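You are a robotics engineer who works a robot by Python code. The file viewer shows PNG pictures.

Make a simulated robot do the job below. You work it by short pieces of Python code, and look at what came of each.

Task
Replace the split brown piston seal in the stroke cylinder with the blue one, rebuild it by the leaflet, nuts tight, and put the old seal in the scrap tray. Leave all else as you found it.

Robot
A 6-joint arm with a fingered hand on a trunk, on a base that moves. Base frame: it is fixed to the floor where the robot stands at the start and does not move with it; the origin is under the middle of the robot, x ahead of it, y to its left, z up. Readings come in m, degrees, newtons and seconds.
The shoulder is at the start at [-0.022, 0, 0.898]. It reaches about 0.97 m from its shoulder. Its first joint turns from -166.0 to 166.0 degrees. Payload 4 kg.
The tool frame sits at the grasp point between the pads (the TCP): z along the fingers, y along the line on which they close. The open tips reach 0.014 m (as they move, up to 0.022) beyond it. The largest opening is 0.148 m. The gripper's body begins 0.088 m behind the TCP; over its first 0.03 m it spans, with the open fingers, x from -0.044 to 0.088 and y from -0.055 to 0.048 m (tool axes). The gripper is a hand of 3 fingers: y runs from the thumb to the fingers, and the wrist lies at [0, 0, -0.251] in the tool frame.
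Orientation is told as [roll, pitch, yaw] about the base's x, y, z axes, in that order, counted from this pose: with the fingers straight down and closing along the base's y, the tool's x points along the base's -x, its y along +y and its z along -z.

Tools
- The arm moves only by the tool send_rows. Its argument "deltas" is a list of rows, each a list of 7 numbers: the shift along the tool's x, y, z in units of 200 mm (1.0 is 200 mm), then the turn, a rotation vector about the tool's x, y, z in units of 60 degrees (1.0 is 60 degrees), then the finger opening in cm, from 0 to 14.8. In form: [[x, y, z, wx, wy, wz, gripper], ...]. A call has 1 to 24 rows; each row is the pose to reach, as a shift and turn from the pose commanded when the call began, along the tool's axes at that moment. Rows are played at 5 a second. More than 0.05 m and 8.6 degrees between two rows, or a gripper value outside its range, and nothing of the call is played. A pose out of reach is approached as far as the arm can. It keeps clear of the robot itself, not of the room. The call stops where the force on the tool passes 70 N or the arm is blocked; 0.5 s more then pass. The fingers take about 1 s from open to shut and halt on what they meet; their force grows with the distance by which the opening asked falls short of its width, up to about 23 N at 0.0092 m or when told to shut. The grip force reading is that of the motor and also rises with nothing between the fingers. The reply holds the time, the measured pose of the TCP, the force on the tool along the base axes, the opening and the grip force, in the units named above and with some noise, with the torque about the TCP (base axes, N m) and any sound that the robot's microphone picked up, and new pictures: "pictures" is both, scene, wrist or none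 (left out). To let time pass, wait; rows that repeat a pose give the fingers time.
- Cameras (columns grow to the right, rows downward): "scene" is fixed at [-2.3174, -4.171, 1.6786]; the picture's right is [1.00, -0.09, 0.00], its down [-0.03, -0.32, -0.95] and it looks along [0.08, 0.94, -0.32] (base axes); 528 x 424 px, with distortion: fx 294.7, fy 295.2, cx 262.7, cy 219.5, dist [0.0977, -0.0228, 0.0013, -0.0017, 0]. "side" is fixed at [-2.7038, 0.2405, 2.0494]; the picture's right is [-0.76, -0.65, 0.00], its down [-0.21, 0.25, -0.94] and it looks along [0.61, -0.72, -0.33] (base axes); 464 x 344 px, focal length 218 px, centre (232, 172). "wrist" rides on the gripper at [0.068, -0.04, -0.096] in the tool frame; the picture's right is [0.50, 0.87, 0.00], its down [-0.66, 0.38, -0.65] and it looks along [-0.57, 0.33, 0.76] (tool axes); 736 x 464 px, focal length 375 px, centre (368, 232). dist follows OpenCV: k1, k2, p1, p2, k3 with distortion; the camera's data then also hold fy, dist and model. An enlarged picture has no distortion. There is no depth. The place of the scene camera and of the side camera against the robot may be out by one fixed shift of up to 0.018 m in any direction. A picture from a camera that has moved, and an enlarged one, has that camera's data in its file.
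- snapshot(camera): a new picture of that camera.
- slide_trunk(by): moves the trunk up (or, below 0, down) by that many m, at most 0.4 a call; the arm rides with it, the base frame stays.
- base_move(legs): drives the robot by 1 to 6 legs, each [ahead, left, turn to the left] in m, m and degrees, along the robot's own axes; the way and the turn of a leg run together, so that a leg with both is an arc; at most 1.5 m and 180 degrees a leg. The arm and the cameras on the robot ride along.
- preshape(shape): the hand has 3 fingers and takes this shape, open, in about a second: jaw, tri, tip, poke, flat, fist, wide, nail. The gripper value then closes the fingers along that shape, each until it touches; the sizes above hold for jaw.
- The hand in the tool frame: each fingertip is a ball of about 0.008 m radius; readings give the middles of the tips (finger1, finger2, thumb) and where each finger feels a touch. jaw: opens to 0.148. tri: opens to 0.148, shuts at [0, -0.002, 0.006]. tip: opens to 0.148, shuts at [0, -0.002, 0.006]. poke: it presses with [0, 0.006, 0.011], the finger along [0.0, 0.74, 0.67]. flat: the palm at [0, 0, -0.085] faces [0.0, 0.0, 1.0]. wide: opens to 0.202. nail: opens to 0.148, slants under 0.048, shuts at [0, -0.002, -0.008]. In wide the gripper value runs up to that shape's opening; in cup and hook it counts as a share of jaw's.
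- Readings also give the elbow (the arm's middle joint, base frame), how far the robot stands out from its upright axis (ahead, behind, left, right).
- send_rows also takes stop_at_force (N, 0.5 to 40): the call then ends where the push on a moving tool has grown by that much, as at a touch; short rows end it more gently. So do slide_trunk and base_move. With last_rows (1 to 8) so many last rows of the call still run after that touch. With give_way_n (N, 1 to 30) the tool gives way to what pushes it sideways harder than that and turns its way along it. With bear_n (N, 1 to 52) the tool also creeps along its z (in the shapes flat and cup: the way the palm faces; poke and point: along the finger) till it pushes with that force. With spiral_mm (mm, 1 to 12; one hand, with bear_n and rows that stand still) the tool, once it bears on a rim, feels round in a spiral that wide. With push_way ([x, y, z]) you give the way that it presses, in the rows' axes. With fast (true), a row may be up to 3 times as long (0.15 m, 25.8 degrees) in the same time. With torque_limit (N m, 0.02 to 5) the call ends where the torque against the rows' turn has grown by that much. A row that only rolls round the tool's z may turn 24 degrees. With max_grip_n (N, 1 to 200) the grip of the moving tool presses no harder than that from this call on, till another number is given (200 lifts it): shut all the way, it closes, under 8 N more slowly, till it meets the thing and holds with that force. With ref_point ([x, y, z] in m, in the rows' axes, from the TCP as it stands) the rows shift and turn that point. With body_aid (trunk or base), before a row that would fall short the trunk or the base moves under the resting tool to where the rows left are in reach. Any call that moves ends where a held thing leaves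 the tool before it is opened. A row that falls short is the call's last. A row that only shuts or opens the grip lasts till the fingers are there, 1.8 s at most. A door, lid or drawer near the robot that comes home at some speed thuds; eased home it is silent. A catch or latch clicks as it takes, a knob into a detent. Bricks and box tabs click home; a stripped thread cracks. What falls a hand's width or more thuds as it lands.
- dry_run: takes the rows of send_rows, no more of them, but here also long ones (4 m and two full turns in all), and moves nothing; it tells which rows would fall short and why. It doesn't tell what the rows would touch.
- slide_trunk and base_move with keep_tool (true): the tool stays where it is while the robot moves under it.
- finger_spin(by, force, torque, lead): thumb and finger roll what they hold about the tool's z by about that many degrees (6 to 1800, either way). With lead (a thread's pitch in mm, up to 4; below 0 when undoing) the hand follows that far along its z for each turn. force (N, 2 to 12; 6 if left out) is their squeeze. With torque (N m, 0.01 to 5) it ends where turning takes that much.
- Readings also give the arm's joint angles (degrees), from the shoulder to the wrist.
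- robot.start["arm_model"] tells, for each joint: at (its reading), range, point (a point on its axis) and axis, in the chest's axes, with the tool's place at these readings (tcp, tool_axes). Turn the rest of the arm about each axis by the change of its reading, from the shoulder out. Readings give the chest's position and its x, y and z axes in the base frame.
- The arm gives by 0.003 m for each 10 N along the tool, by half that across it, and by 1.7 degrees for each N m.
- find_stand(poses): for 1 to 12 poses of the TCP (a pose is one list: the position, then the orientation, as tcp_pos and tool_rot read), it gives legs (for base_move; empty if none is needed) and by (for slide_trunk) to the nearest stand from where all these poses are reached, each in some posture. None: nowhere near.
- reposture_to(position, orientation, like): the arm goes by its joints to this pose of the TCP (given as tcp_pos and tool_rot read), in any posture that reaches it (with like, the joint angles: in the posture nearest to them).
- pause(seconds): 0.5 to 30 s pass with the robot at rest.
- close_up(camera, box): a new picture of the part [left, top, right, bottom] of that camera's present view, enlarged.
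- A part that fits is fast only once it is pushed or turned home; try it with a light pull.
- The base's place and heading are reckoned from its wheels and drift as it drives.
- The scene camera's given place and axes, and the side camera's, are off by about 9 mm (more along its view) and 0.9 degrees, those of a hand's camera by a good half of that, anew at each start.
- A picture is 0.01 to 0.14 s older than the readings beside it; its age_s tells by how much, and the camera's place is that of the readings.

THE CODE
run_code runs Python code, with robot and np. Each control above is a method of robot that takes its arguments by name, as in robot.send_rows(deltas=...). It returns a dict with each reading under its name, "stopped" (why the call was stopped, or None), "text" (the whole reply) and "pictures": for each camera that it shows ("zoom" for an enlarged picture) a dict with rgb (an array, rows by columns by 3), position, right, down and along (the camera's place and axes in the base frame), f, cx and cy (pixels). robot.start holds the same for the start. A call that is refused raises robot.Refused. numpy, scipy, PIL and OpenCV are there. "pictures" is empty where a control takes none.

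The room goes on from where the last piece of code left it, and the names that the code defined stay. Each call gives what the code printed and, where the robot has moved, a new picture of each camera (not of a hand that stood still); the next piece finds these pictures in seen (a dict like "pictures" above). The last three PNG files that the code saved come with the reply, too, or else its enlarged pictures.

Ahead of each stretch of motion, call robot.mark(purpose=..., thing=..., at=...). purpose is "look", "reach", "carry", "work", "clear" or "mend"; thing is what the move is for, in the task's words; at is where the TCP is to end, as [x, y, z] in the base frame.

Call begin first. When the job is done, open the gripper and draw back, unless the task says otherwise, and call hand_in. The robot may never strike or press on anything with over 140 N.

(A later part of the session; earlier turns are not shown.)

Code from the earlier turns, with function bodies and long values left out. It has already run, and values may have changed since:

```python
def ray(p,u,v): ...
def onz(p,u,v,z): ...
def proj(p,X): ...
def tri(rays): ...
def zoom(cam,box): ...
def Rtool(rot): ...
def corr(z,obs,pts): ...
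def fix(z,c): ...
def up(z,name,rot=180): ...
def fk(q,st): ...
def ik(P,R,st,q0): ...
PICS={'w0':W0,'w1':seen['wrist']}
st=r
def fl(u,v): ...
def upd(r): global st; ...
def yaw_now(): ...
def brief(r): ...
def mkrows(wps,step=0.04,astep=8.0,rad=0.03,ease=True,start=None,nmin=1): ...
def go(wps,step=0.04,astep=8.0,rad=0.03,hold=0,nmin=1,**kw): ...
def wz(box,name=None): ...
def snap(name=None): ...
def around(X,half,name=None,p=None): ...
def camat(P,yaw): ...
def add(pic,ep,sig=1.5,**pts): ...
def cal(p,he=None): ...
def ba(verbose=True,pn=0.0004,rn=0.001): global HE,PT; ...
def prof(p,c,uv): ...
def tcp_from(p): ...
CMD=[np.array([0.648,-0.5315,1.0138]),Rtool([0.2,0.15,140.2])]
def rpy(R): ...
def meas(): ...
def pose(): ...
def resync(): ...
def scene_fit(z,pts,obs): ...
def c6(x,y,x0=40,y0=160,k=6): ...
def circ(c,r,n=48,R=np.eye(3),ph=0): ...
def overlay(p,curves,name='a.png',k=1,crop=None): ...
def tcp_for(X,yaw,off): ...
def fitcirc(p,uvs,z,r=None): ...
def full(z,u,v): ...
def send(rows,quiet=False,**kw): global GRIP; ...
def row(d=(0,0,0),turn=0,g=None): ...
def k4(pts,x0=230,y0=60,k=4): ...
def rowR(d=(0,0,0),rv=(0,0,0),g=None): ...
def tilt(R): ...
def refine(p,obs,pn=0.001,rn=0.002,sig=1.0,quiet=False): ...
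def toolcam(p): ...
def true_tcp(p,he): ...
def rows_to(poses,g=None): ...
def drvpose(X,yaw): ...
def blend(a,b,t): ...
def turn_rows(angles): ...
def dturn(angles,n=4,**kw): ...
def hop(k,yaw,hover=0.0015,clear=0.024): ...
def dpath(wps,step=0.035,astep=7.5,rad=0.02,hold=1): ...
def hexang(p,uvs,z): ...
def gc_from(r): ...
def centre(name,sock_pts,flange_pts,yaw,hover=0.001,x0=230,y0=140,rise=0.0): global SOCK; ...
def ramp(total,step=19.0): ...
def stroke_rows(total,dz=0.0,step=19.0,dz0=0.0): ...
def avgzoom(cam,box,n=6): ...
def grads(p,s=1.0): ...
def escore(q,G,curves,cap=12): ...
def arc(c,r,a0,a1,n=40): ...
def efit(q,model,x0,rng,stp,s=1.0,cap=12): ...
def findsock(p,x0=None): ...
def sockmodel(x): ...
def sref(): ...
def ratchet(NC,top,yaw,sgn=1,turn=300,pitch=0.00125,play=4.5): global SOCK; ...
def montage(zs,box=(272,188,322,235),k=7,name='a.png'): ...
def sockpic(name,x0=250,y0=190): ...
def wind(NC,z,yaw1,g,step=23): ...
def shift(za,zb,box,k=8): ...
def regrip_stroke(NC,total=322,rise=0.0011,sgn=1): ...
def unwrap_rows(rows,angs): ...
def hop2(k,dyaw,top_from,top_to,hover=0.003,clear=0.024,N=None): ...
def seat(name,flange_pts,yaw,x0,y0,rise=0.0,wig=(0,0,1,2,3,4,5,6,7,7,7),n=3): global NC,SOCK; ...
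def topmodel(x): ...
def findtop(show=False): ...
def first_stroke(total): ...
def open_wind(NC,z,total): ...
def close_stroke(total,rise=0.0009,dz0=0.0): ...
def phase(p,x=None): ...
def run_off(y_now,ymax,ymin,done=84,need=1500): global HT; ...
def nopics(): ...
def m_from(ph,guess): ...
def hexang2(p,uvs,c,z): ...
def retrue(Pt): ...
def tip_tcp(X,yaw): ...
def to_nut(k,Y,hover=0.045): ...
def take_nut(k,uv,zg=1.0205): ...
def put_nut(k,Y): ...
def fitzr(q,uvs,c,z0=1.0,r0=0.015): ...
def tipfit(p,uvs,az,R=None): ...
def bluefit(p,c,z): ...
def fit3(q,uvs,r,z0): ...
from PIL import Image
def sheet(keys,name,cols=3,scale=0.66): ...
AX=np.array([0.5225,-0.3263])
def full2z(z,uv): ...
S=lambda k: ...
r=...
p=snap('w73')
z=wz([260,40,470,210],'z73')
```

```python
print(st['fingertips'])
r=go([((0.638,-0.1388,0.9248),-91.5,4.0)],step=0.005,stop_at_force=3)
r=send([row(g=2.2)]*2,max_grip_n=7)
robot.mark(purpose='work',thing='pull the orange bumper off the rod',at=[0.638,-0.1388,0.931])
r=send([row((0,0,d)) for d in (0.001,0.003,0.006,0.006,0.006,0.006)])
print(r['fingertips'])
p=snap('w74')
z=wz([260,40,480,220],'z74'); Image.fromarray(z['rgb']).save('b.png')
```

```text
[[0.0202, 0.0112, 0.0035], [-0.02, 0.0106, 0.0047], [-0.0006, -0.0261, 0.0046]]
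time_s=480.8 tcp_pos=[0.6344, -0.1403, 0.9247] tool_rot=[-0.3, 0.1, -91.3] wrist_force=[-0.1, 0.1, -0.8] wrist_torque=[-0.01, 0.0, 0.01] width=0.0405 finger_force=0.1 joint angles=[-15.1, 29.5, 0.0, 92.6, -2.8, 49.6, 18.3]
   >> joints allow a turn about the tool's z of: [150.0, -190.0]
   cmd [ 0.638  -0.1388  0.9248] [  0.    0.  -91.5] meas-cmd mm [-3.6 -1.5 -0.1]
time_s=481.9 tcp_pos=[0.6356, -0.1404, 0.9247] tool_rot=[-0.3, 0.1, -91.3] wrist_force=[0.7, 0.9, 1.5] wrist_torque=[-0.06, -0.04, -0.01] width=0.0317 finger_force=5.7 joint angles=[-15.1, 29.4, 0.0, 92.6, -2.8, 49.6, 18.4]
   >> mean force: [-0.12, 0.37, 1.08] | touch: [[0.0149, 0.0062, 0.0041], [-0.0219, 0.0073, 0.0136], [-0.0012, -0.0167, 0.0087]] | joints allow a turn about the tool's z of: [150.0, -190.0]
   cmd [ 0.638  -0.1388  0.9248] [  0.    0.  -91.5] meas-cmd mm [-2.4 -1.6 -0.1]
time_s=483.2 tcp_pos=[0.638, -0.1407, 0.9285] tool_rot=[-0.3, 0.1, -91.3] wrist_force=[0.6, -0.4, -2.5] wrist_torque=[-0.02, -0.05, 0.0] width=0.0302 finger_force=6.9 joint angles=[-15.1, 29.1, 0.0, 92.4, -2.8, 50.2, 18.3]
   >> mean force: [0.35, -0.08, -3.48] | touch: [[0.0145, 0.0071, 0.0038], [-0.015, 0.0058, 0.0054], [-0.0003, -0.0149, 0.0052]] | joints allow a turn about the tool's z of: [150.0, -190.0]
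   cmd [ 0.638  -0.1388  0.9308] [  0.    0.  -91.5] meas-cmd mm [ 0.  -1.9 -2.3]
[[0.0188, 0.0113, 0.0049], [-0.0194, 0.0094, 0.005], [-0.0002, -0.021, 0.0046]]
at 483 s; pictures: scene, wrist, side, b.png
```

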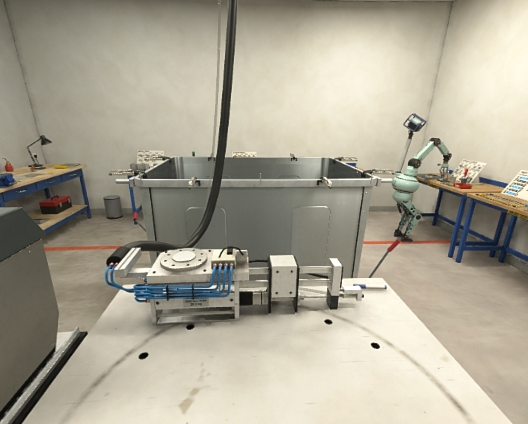

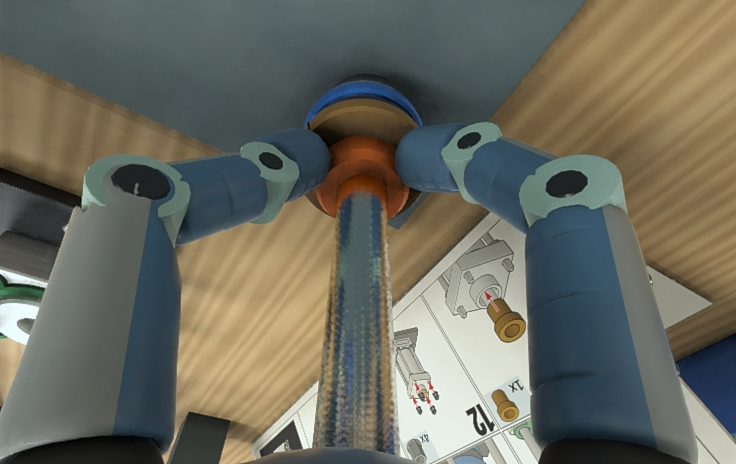

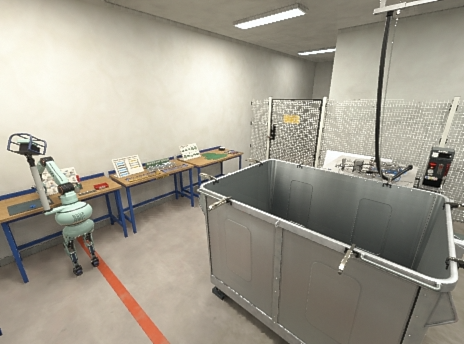

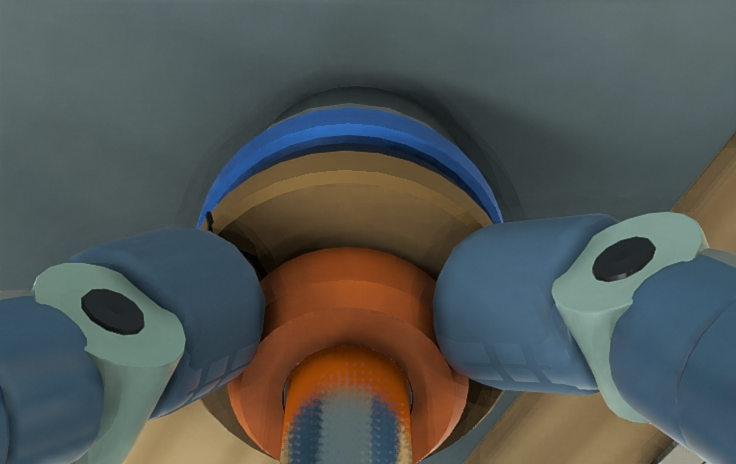

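```python
sheet(['s45','s48','s53','s39','s27','s23'],'a.png',cols=3,scale=0.7)
Image.open('pics/014_zoom.png').resize((1100,696),Image.BICUBIC).save('b.png')
for k in ['s45','s48','s53','t53']: print(k,PICS[k].keys(), PICS[k].get('tcp',[None])[0])
```

```text
s45 dict_keys(['position', 'right', 'down', 'along', 'f', 'cx', 'cy', 'age_s', 'rgb']) None
s48 dict_keys(['position', 'right', 'down', 'along', 'f', 'cx', 'cy', 'age_s', 'rgb']) None
s53 dict_keys(['position', 'right', 'down', 'along', 'f', 'cx', 'cy', 'age_s', 'rgb']) None
t53 dict_keys(['position', 'right', 'down', 'along', 'f', 'cx', 'cy', 'age_s', 'rgb']) None
at 483 s; pictures: a.png, b.png
```

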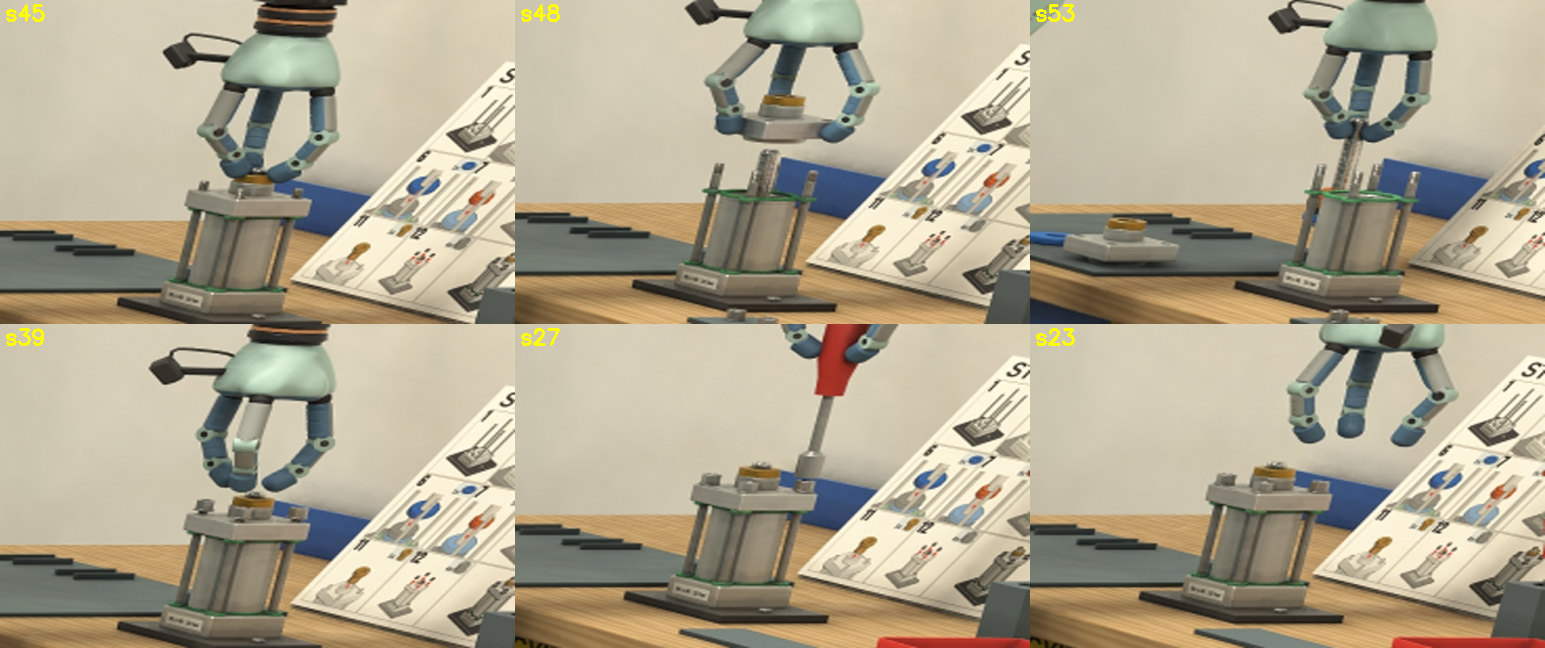

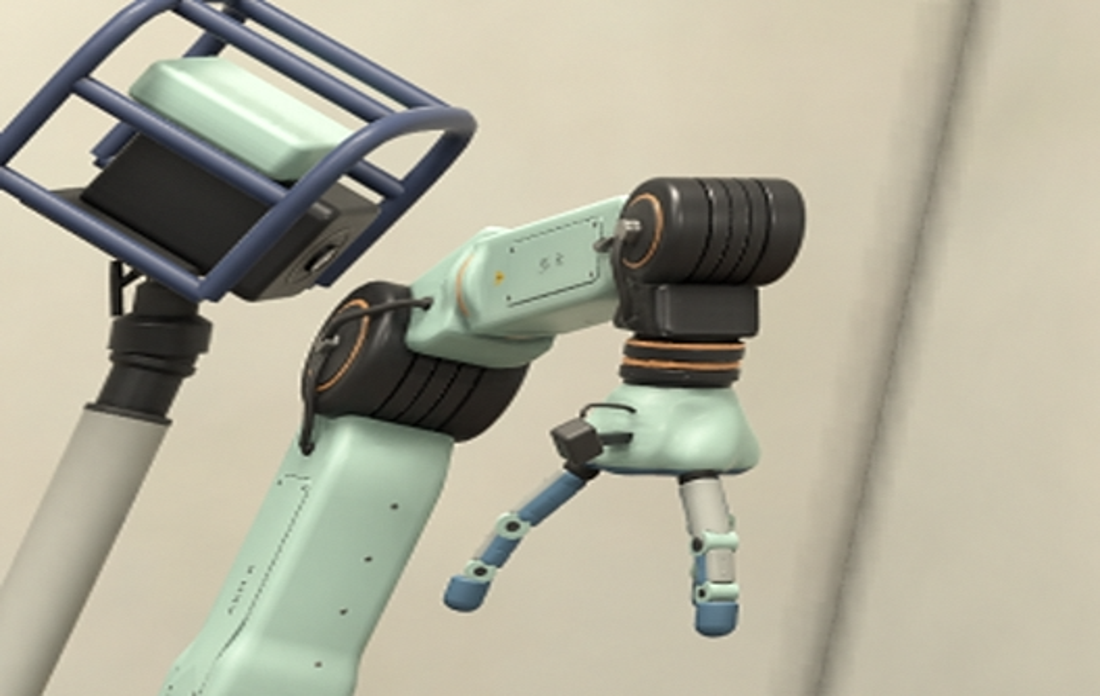

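```python
robot.mark(purpose='mend',thing='piston rod',at=[0.638,-0.1388,0.999])
r=send([row((0,0,-0.003)),row((0,0,-0.0058)),row((0,0,-0.0058),g=3.8)],max_grip_n=200,quiet=True)
r=go([((0.638,-0.1388,0.94),-91.5,3.8),((0.638,-0.1388,0.9985),-91.5,3.0)],step=0.025)
PICS['w75']=snap()
r=send([row(g=0),row(g=0)])
print(r['fingertips'])
robot.mark(purpose='carry',thing='piston rod back into the base',at=[0.523,-0.3256,1.023])
r=go([((0.638,-0.1388,1.02),-91.5)],step=0.008,quiet=True)
r=go([((0.638,-0.1388,1.10),-91.5),((0.60,-0.20,1.165),-91.5),((0.523,-0.3256,1.165),-91.5),((0.523,-0.3256,1.1106),-91.5)],step=0.03,rad=0.02,hold=1)
p=snap('w76')
z=wz(PICS['rod_out']['box'],'z76'); Image.fromarray(z['rgb']).save('b.png'); Image.fromarray(PICS['rod_out']['rgb']).save('a.png')
s=avgzoom('scene',[438,160,454,179]); PICS['s76']=s; Image.fromarray(s['rgb']).save('c.png')
```

```text
time_s=485.8 tcp_pos=[0.637, -0.141, 0.9988] tool_rot=[-0.3, 0.1, -91.3] wrist_force=[-0.1, 0.3, 0.1] wrist_torque=[-0.02, 0.0, 0.02] width=0.0289 finger_force=0.0 joint angles=[-15.4, 23.8, 0.0, 88.9, -2.5, 59.0, 18.1]
   >> joints allow a turn about the tool's z of: [150.0, -190.0]
   cmd [ 0.638  -0.1388  0.9985] [  0.    0.  -91.5] meas-cmd mm [-1.  -2.2  0.3]
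time_s=487.6 tcp_pos=[0.6372, -0.1409, 0.9985] tool_rot=[-0.3, 0.1, -91.3] wrist_force=[0.3, 0.6, -0.1] wrist_torque=[0.0, 0.01, -0.02] width=0.01 finger_force=23.3 joint angles=[-15.4, 23.9, 0.0, 88.8, -2.5, 59.0, 18.1]
   >> mean force: [-0.14, 0.17, 0.23] | touch: [[0.0071, 0.0054, 0.0063], [-0.0069, 0.0035, 0.0052], [-0.0004, -0.0071, 0.0056]] | joints allow a turn about the tool's z of: [150.0, -190.0]
   cmd [ 0.638  -0.1388  0.9985] [  0.    0.  -91.5] meas-cmd mm [-0.8 -2.1  0. ]
[[0.0105, 0.0071, 0.0061], [-0.0107, 0.0058, 0.005], [0.0003, -0.0118, 0.006]]
time_s=492.9 tcp_pos=[0.5212, -0.3269, 1.1105] tool_rot=[-0.3, 0.1, -91.3] wrist_force=[-0.4, 0.7, -3.8] wrist_torque=[-0.01, -0.02, 0.06] width=0.01 finger_force=22.8 joint angles=[7.5, -1.3, 0.0, 106.3, 1.4, 66.6, -6.4]
   >> touch: [[0.0072, 0.0039, 0.0059], [-0.0073, 0.0038, 0.0043], [0.0001, -0.0068, 0.0055]] | joints allow a turn about the tool's z of: [170.0, -160.0]
   cmd [ 0.523  -0.3256  1.1106] [  0.    0.  -91.5] meas-cmd mm [-1.8 -1.3 -0.1]
at 493 s; pictures: scene, wrist, side, b.png, a.png, c.png
```

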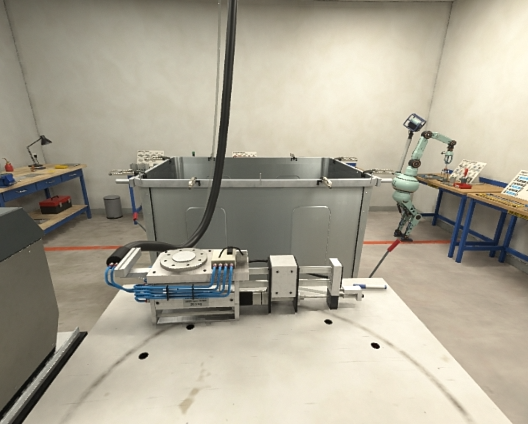

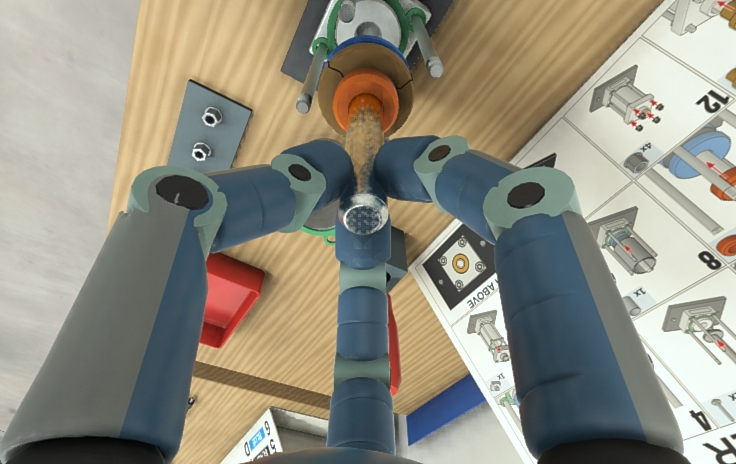

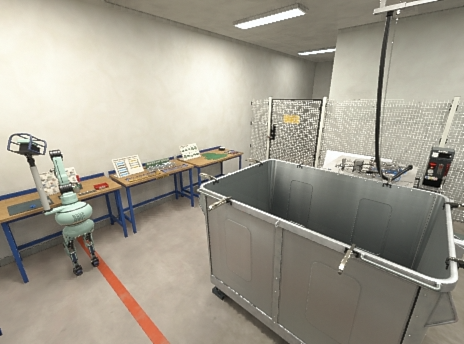

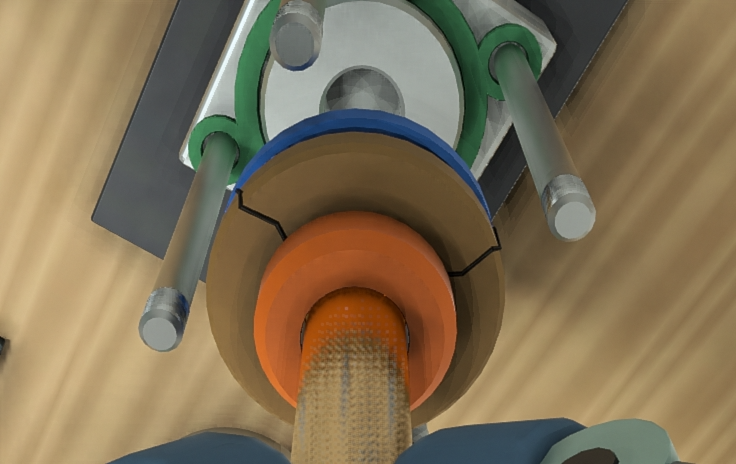

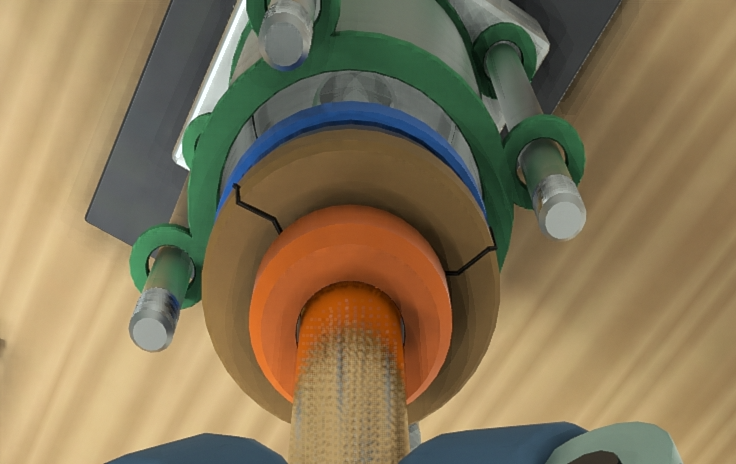

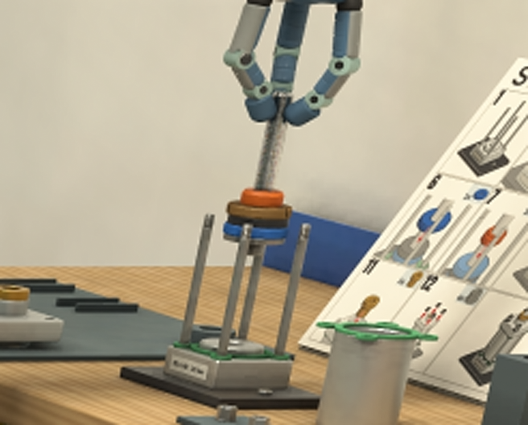

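```python
r=go([((0.5233,-0.3246,1.10),-91.5),((0.5233,-0.3246,1.042),-91.5)],step=0.02,rad=0.005,quiet=True)
PICS['w77']=snap()
r=go([((0.5233,-0.3246,1.017),-91.5)],step=0.004,stop_at_force=6)
print(r['text'])
p=snap('w78'); Image.fromarray(p['rgb']).save('a.png')
s=avgzoom('scene',[439,165,452,176]); PICS['s78']=s; Image.fromarray(s['rgb']).resize((1056,894),Image.BICUBIC).save('c.png')
```

```text
time_s=496.5 tcp_pos=[0.5219, -0.3271, 1.0213] tool_rot=[-0.3, 0.1, -91.3] wrist_force=[0.1, -0.4, -1.7] wrist_torque=[-0.02, 0.01, -0.04] width=0.01 finger_force=23.1 joint angles=[7.1, 4.5, 0.0, 114.9, 1.5, 52.2, -6.4]
   >> touch: [[0.0069, 0.0039, 0.0058], [-0.0071, 0.0047, 0.0055], [-0.0002, -0.0073, 0.0055]] | joints allow a turn about the tool's z of: [170.0, -160.0] | stopped in row 8: the force on the tool changed by as much as was asked; the commanded pose now lies on the row's line, as far along as the tool got
   STOPPED stopped in row 8: the force on the tool changed by as much as was asked; the commanded pose now lies on the row's line, as far along as the tool got
   cmd [ 0.5233 -0.3246  1.0213] [  0.    0.  -91.5] meas-cmd mm [-1.4 -2.5 -0. ]
time_s: 496.5
tcp_pos: [0.5219, -0.3271, 1.0213]
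tool_rot: [-0.3, 0.1, -91.3]
wrist_force: [0.1, -0.4, -1.7]
wrist_torque: [-0.02, 0.01, -0.04]
width: 0.01
finger_force: 23.1
shape: tip
fingertips: [[0.0105, 0.0071, 0.0061], [-0.0103, 0.0061, 0.0052], [0.0003, -0.0118, 0.006]]
touch: [[0.0069, 0.0039, 0.0058], [-0.0071, 0.0047, 0.0055], [-0.0002, -0.0073, 0.0055]]
joint angles: [7.1, 4.5, 0.0, 114.9, 1.5, 52.2, -6.4]
elbow: [0.2302, -0.2887, 1.4557]
joints allow a turn about the tool's z of: [170.0, -160.0]
trunk travel left (down, up): [-0.251, 0.066]
robot x, y, heading: [0.1382, -0.2801, 0.3]
stands out: [0.435, 0.292, 0.365, 0.26]
chest position: [0.0776, -0.2806, 1.1041]
chest axes: [[0.9882, 0.0029, -0.1534], [-0.0029, 1.0, 0.0], [0.1534, 0.0004, 0.9882]]
stopped in row 8: the force on the tool changed by as much as was asked; the commanded pose now lies on the row's line, as far along as the tool got
at 497 s; pictures: scene, wrist, side, a.png, c.png
```

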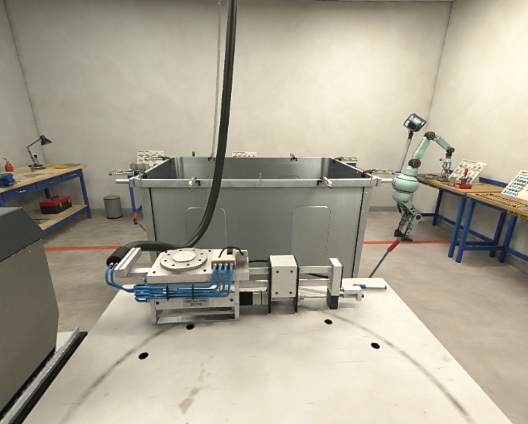

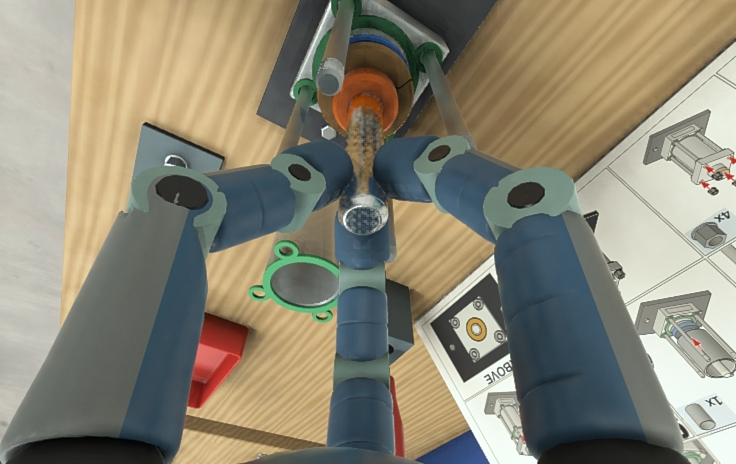

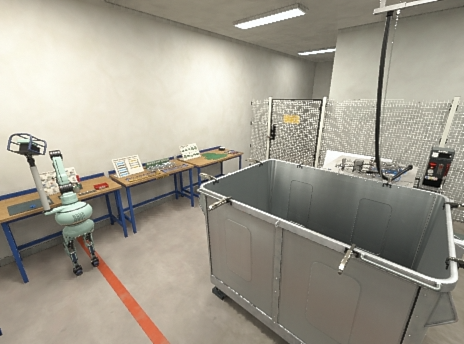

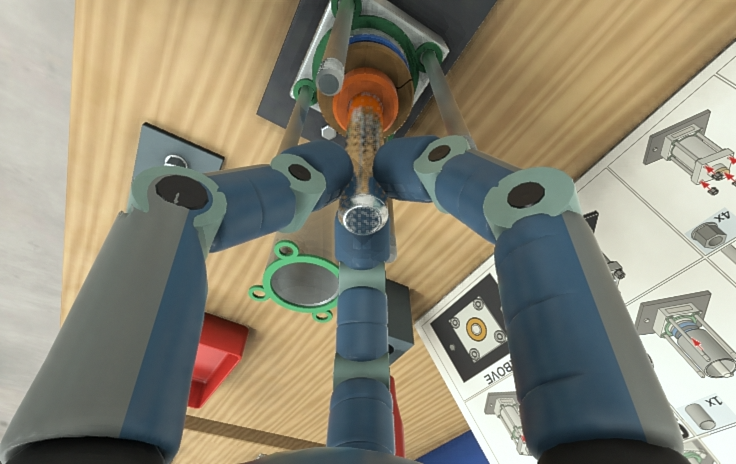

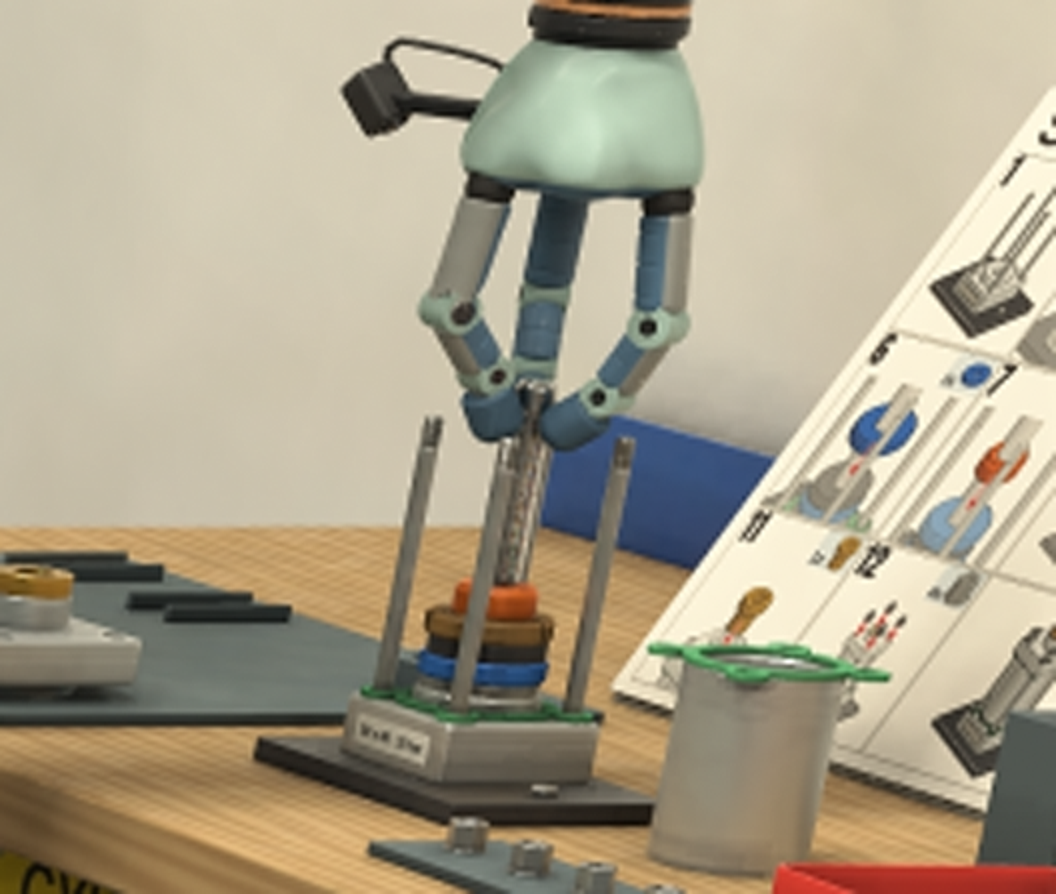

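```python
robot.mark(purpose='reach',thing='orange bumper',at=[0.5115,-0.3252,0.948])
r=send([row((0,0,0),g=2.6)],quiet=True)
r=go([((0.5175,-0.325,1.022),-91.5,3.4),((0.5115,-0.3252,1.020),-91.5,4.4),((0.5115,-0.3252,1.0),-91.5,4.6)],step=0.007,rad=0.004,quiet=True)
r=go([((0.5115,-0.3252,0.956),-91.5,4.6)],step=0.005,stop_at_force=3)
print(r['fingertips'])
p=snap('w79'); Image.fromarray(p['rgb']).save('a.png')
s=avgzoom('scene',[439,165,452,176]); PICS['s79']=s; Image.fromarray(s['rgb']).resize((1056,894),Image.BICUBIC).save('c.png')
```

```text
time_s=501.6 tcp_pos=[0.51, -0.3257, 0.9561] tool_rot=[-0.3, 0.1, -91.3] wrist_force=[1.1, 0.1, -0.1] wrist_torque=[0.01, 0.01, 0.0] width=0.0459 finger_force=0.1 joint angles=[7.1, 9.2, 0.0, 121.3, 1.8, 41.0, -6.8]
   >> joints allow a turn about the tool's z of: [180.0, -160.0]
   cmd [ 0.5115 -0.3252  0.956 ] [  0.    0.  -91.5] meas-cmd mm [-1.5 -0.5  0.1]
[[0.0265, 0.0152, 0.0058], [-0.0254, 0.0151, 0.0063], [0.0001, -0.0313, 0.006]]
at 502 s; pictures: scene, wrist, side, a.png, c.png
```

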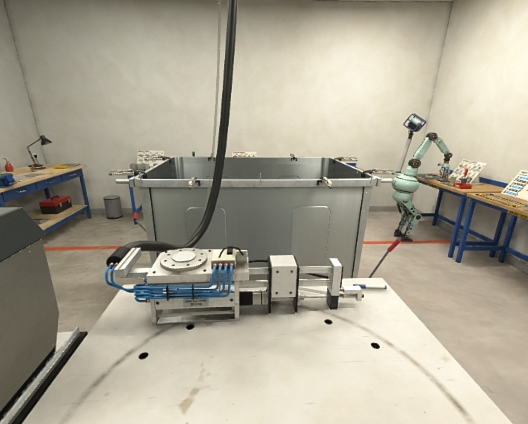

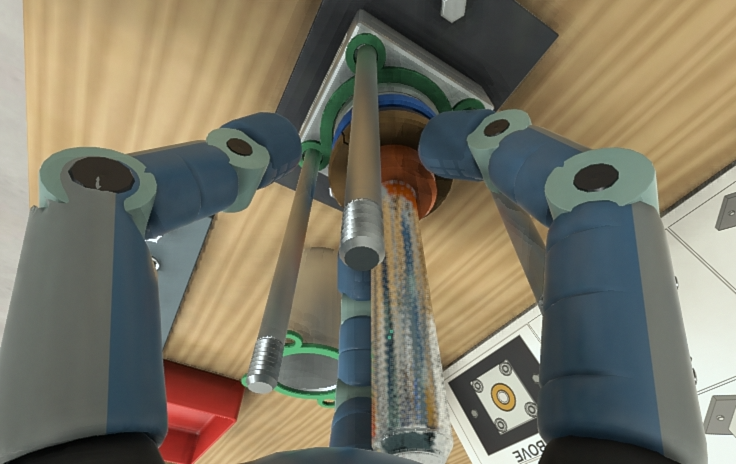

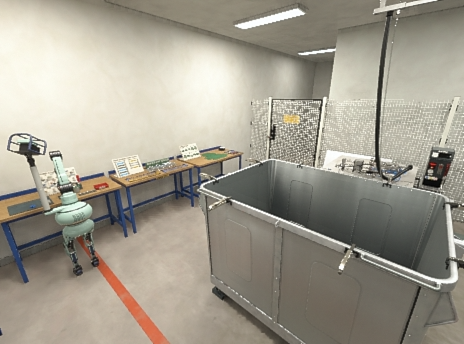

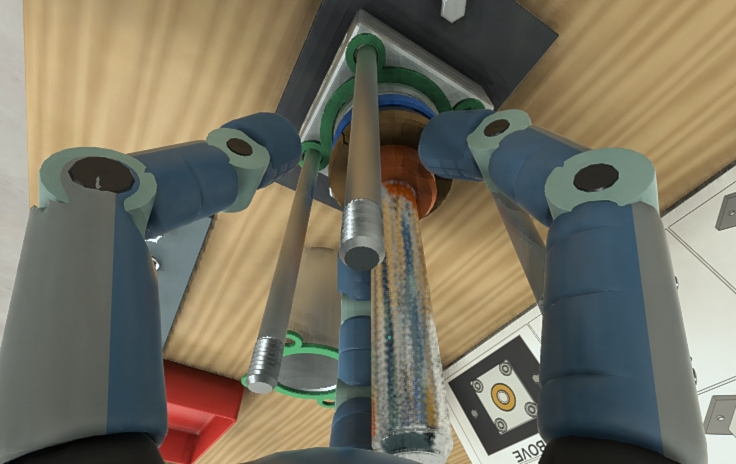

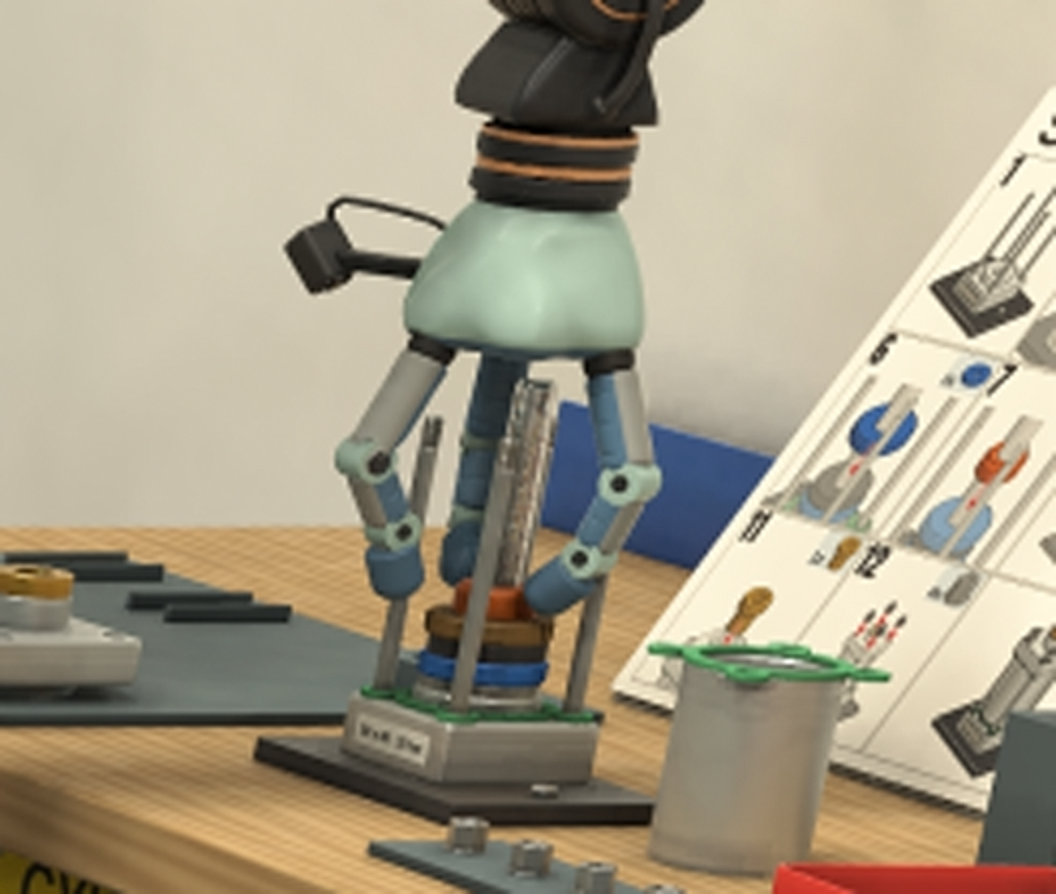

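```python
p=PICS['w79']
z1=wz([335,225,390,275],'z79a'); z2=wz([235,362,290,402],'z79b'); z3=wz([320,80,470,230],'z79c')
Image.fromarray(np.hstack([z1['rgb'][:,:],z2['rgb']]) if z1['rgb'].shape==z2['rgb'].shape else z1['rgb']).save('a.png')
he=refine(p,[(S('nFL'),(362,258)),(S('nFR'),(260,387)),('boltL',(452,8)) if 'boltL' in PT else (np.r_[PT['nFL'][:2],0.8965],(366,50))],pn=0.002,sig=1.0)
Pt,Rt=true_tcp(p,he); print(Pt,CMD[0], Rt.T@(np.r_[AX,0.937]-Pt))
q=cal(z3,he)
overlay(q,[circ([*AX,0.931],0.0245),circ([*AX,0.929],0.0245),circ([*AX,0.923],0.0245),circ([*AX,0.931],0.0155),circ([*AX,0.943],0.013),circ([*AX,0.943],0.009)],'b.png',k=2)
```

```text
refine [ 0.0001  0.0003  0.0021 -0.0047 -0.0002  0.0005] [ 0.3 -2.2 -1.   1.5  0.8  2.8]
[ 0.5105 -0.3264  0.9548] [ 0.5115 -0.3252  0.956 ] [0.0004 0.012  0.0178]
at 502 s; pictures: a.png, b.png
```

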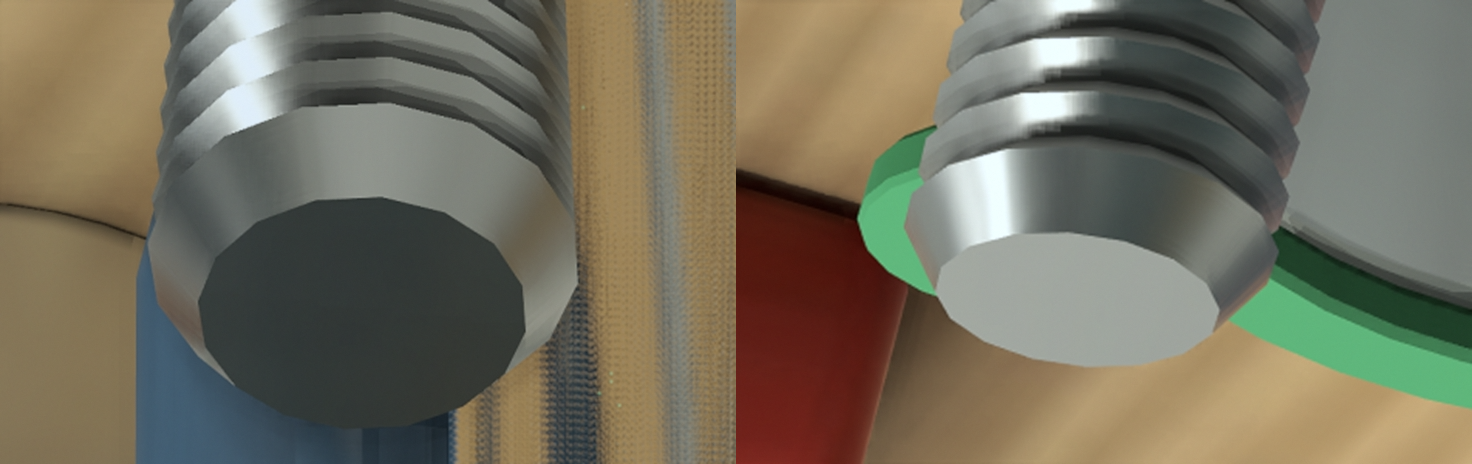

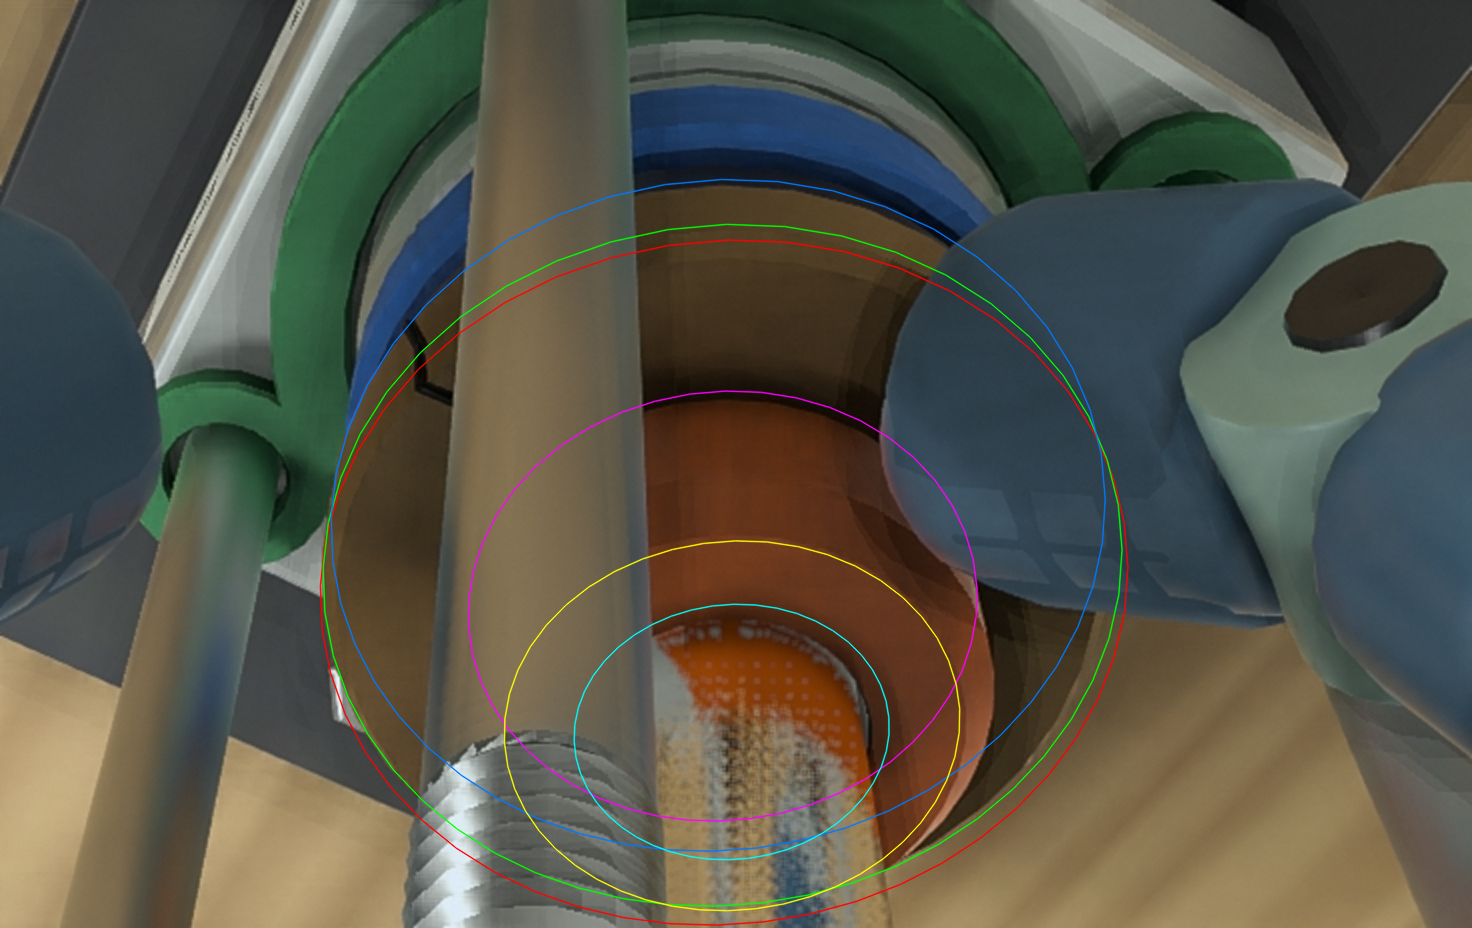

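```python
r=go([((0.5115,-0.3252,0.9495),-91.5,4.3),((0.5115,-0.3252,0.944),-91.5,4.3)],step=0.002,stop_at_force=2.0)
ZT=CMD[0][2]
r=send([row((0,0,0.001),g=3.4),row((0,0,0.001),g=2.4),row((0,0,0.001),g=2.4)],max_grip_n=200)
print(r['fingertips'])
p=snap('w80'); z3=wz([320,80,470,230],'z80'); Image.fromarray(z3['rgb']).save('a.png')
```

```text
time_s=503.3 tcp_pos=[0.5094, -0.3261, 0.9505] tool_rot=[-0.3, 0.2, -91.3] wrist_force=[0.4, 0.2, 0.4] wrist_torque=[0.01, -0.02, -0.01] width=0.0446 finger_force=0.1 joint angles=[7.1, 9.9, 0.0, 121.6, 1.9, 40.0, -6.9]
   >> touch: [[0.0229, 0.0181, 0.0147], -, -] | joints allow a turn about the tool's z of: [180.0, -160.0] | stopped in row 6: the force on the tool changed by as much as was asked; the commanded pose now lies on the row's line, as far along as the tool got
   STOPPED stopped in row 6: the force on the tool changed by as much as was asked; the commanded pose now lies on the row's line, as far along as the tool got
   cmd [ 0.5115 -0.3252  0.9505] [  0.    0.  -91.5] meas-cmd mm [-2.1 -0.9 -0. ]
time_s=505.4 tcp_pos=[0.5101, -0.3253, 0.952] tool_rot=[-0.3, 0.1, -91.3] wrist_force=[1.9, 0.0, 1.6] wrist_torque=[-0.02, -0.04, 0.01] width=0.0289 finger_force=14.4 joint angles=[7.1, 9.7, 0.0, 121.6, 1.8, 40.1, -6.8]
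   >> mean force: [2.56, -0.38, 1.18] | touch: [[0.0151, 0.0058, 0.0049], [-0.0153, 0.0061, 0.0047], [-0.0007, -0.0058, 0.0044]] | joints allow a turn about the tool's z of: [180.0, -160.0]
   cmd [ 0.5115 -0.3252  0.9515] [  0.    0.  -91.5] meas-cmd mm [-1.4 -0.1  0.5]
[[0.0198, 0.0056, 0.0047], [-0.0201, 0.0058, 0.0046], [0.0, -0.0122, 0.0011]]
at 505 s; pictures: scene, wrist, side, a.png
```

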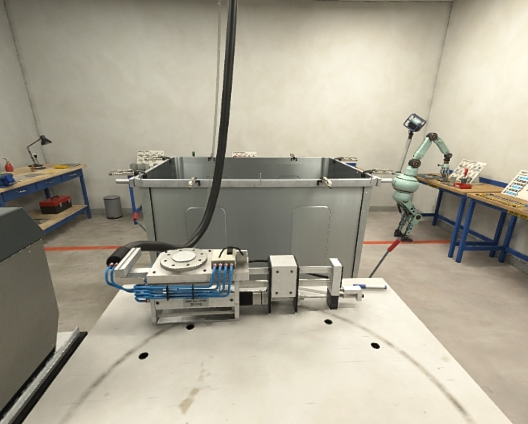

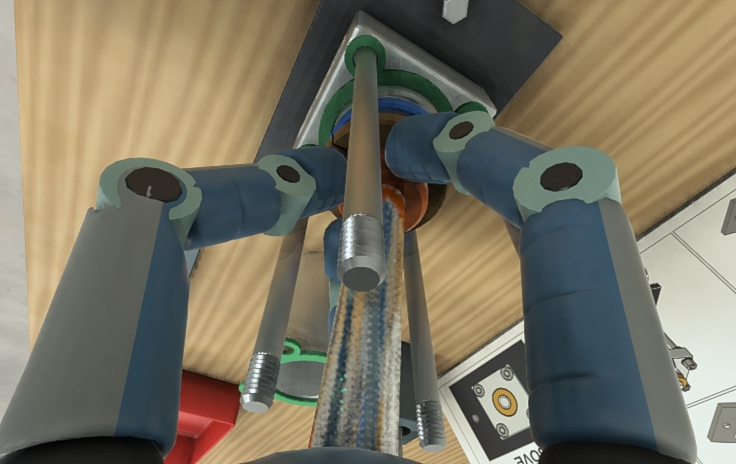

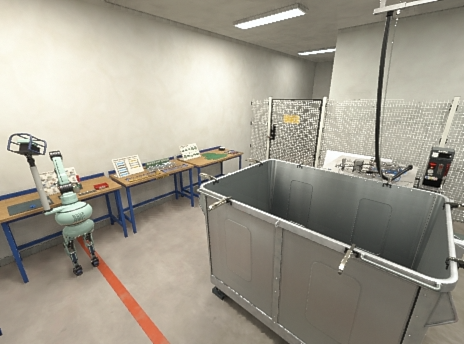

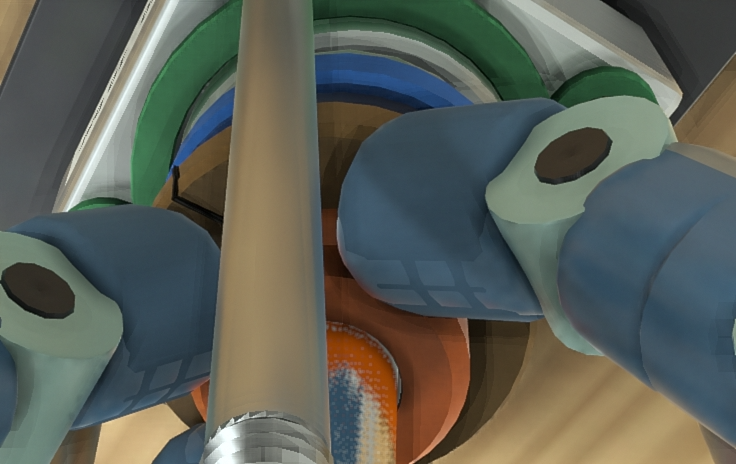

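```python
robot.mark(purpose='work',thing='pull the orange bumper off the rod',at=[0.5145,-0.3252,0.957])
r=send([row((0.0015,0,0)),row((0.003,0,0.0005)),row((0.003,0,0.003)),row((0.003,0,0.0055))]+[row((0.003,0,0.0055))]*3,stop_at_force=20)
print(r['fingertips'])
p=snap('w81'); Image.fromarray(p['rgb']).save('a.png')
s=avgzoom('scene',[441,169,449,175]); PICS['s81']=s; Image.fromarray(s['rgb']).resize((1056,792),Image.BICUBIC).save('c.png')
```

```text
time_s=507.3 tcp_pos=[0.5133, -0.3259, 0.9554] tool_rot=[-0.3, 0.1, -91.3] wrist_force=[0.9, -0.7, -3.7] wrist_torque=[-0.02, 0.05, -0.02] width=0.0283 finger_force=9.4 joint angles=[7.1, 9.7, 0.0, 120.8, 1.8, 41.0, -6.8]
   >> mean force: [0.35, -0.28, -3.82] | touch: [[0.0145, 0.0061, 0.0069], [-0.015, 0.007, 0.0069], -] | joints allow a turn about the tool's z of: [180.0, -160.0]
   cmd [ 0.5145 -0.3252  0.957 ] [  0.    0.  -91.5] meas-cmd mm [-1.2 -0.7 -1.6]
[[0.0198, 0.0056, 0.0047], [-0.0198, 0.0058, 0.005], [0.0004, -0.0139, 0.0009]]
at 507 s; pictures: scene, wrist, side, a.png, c.png
```

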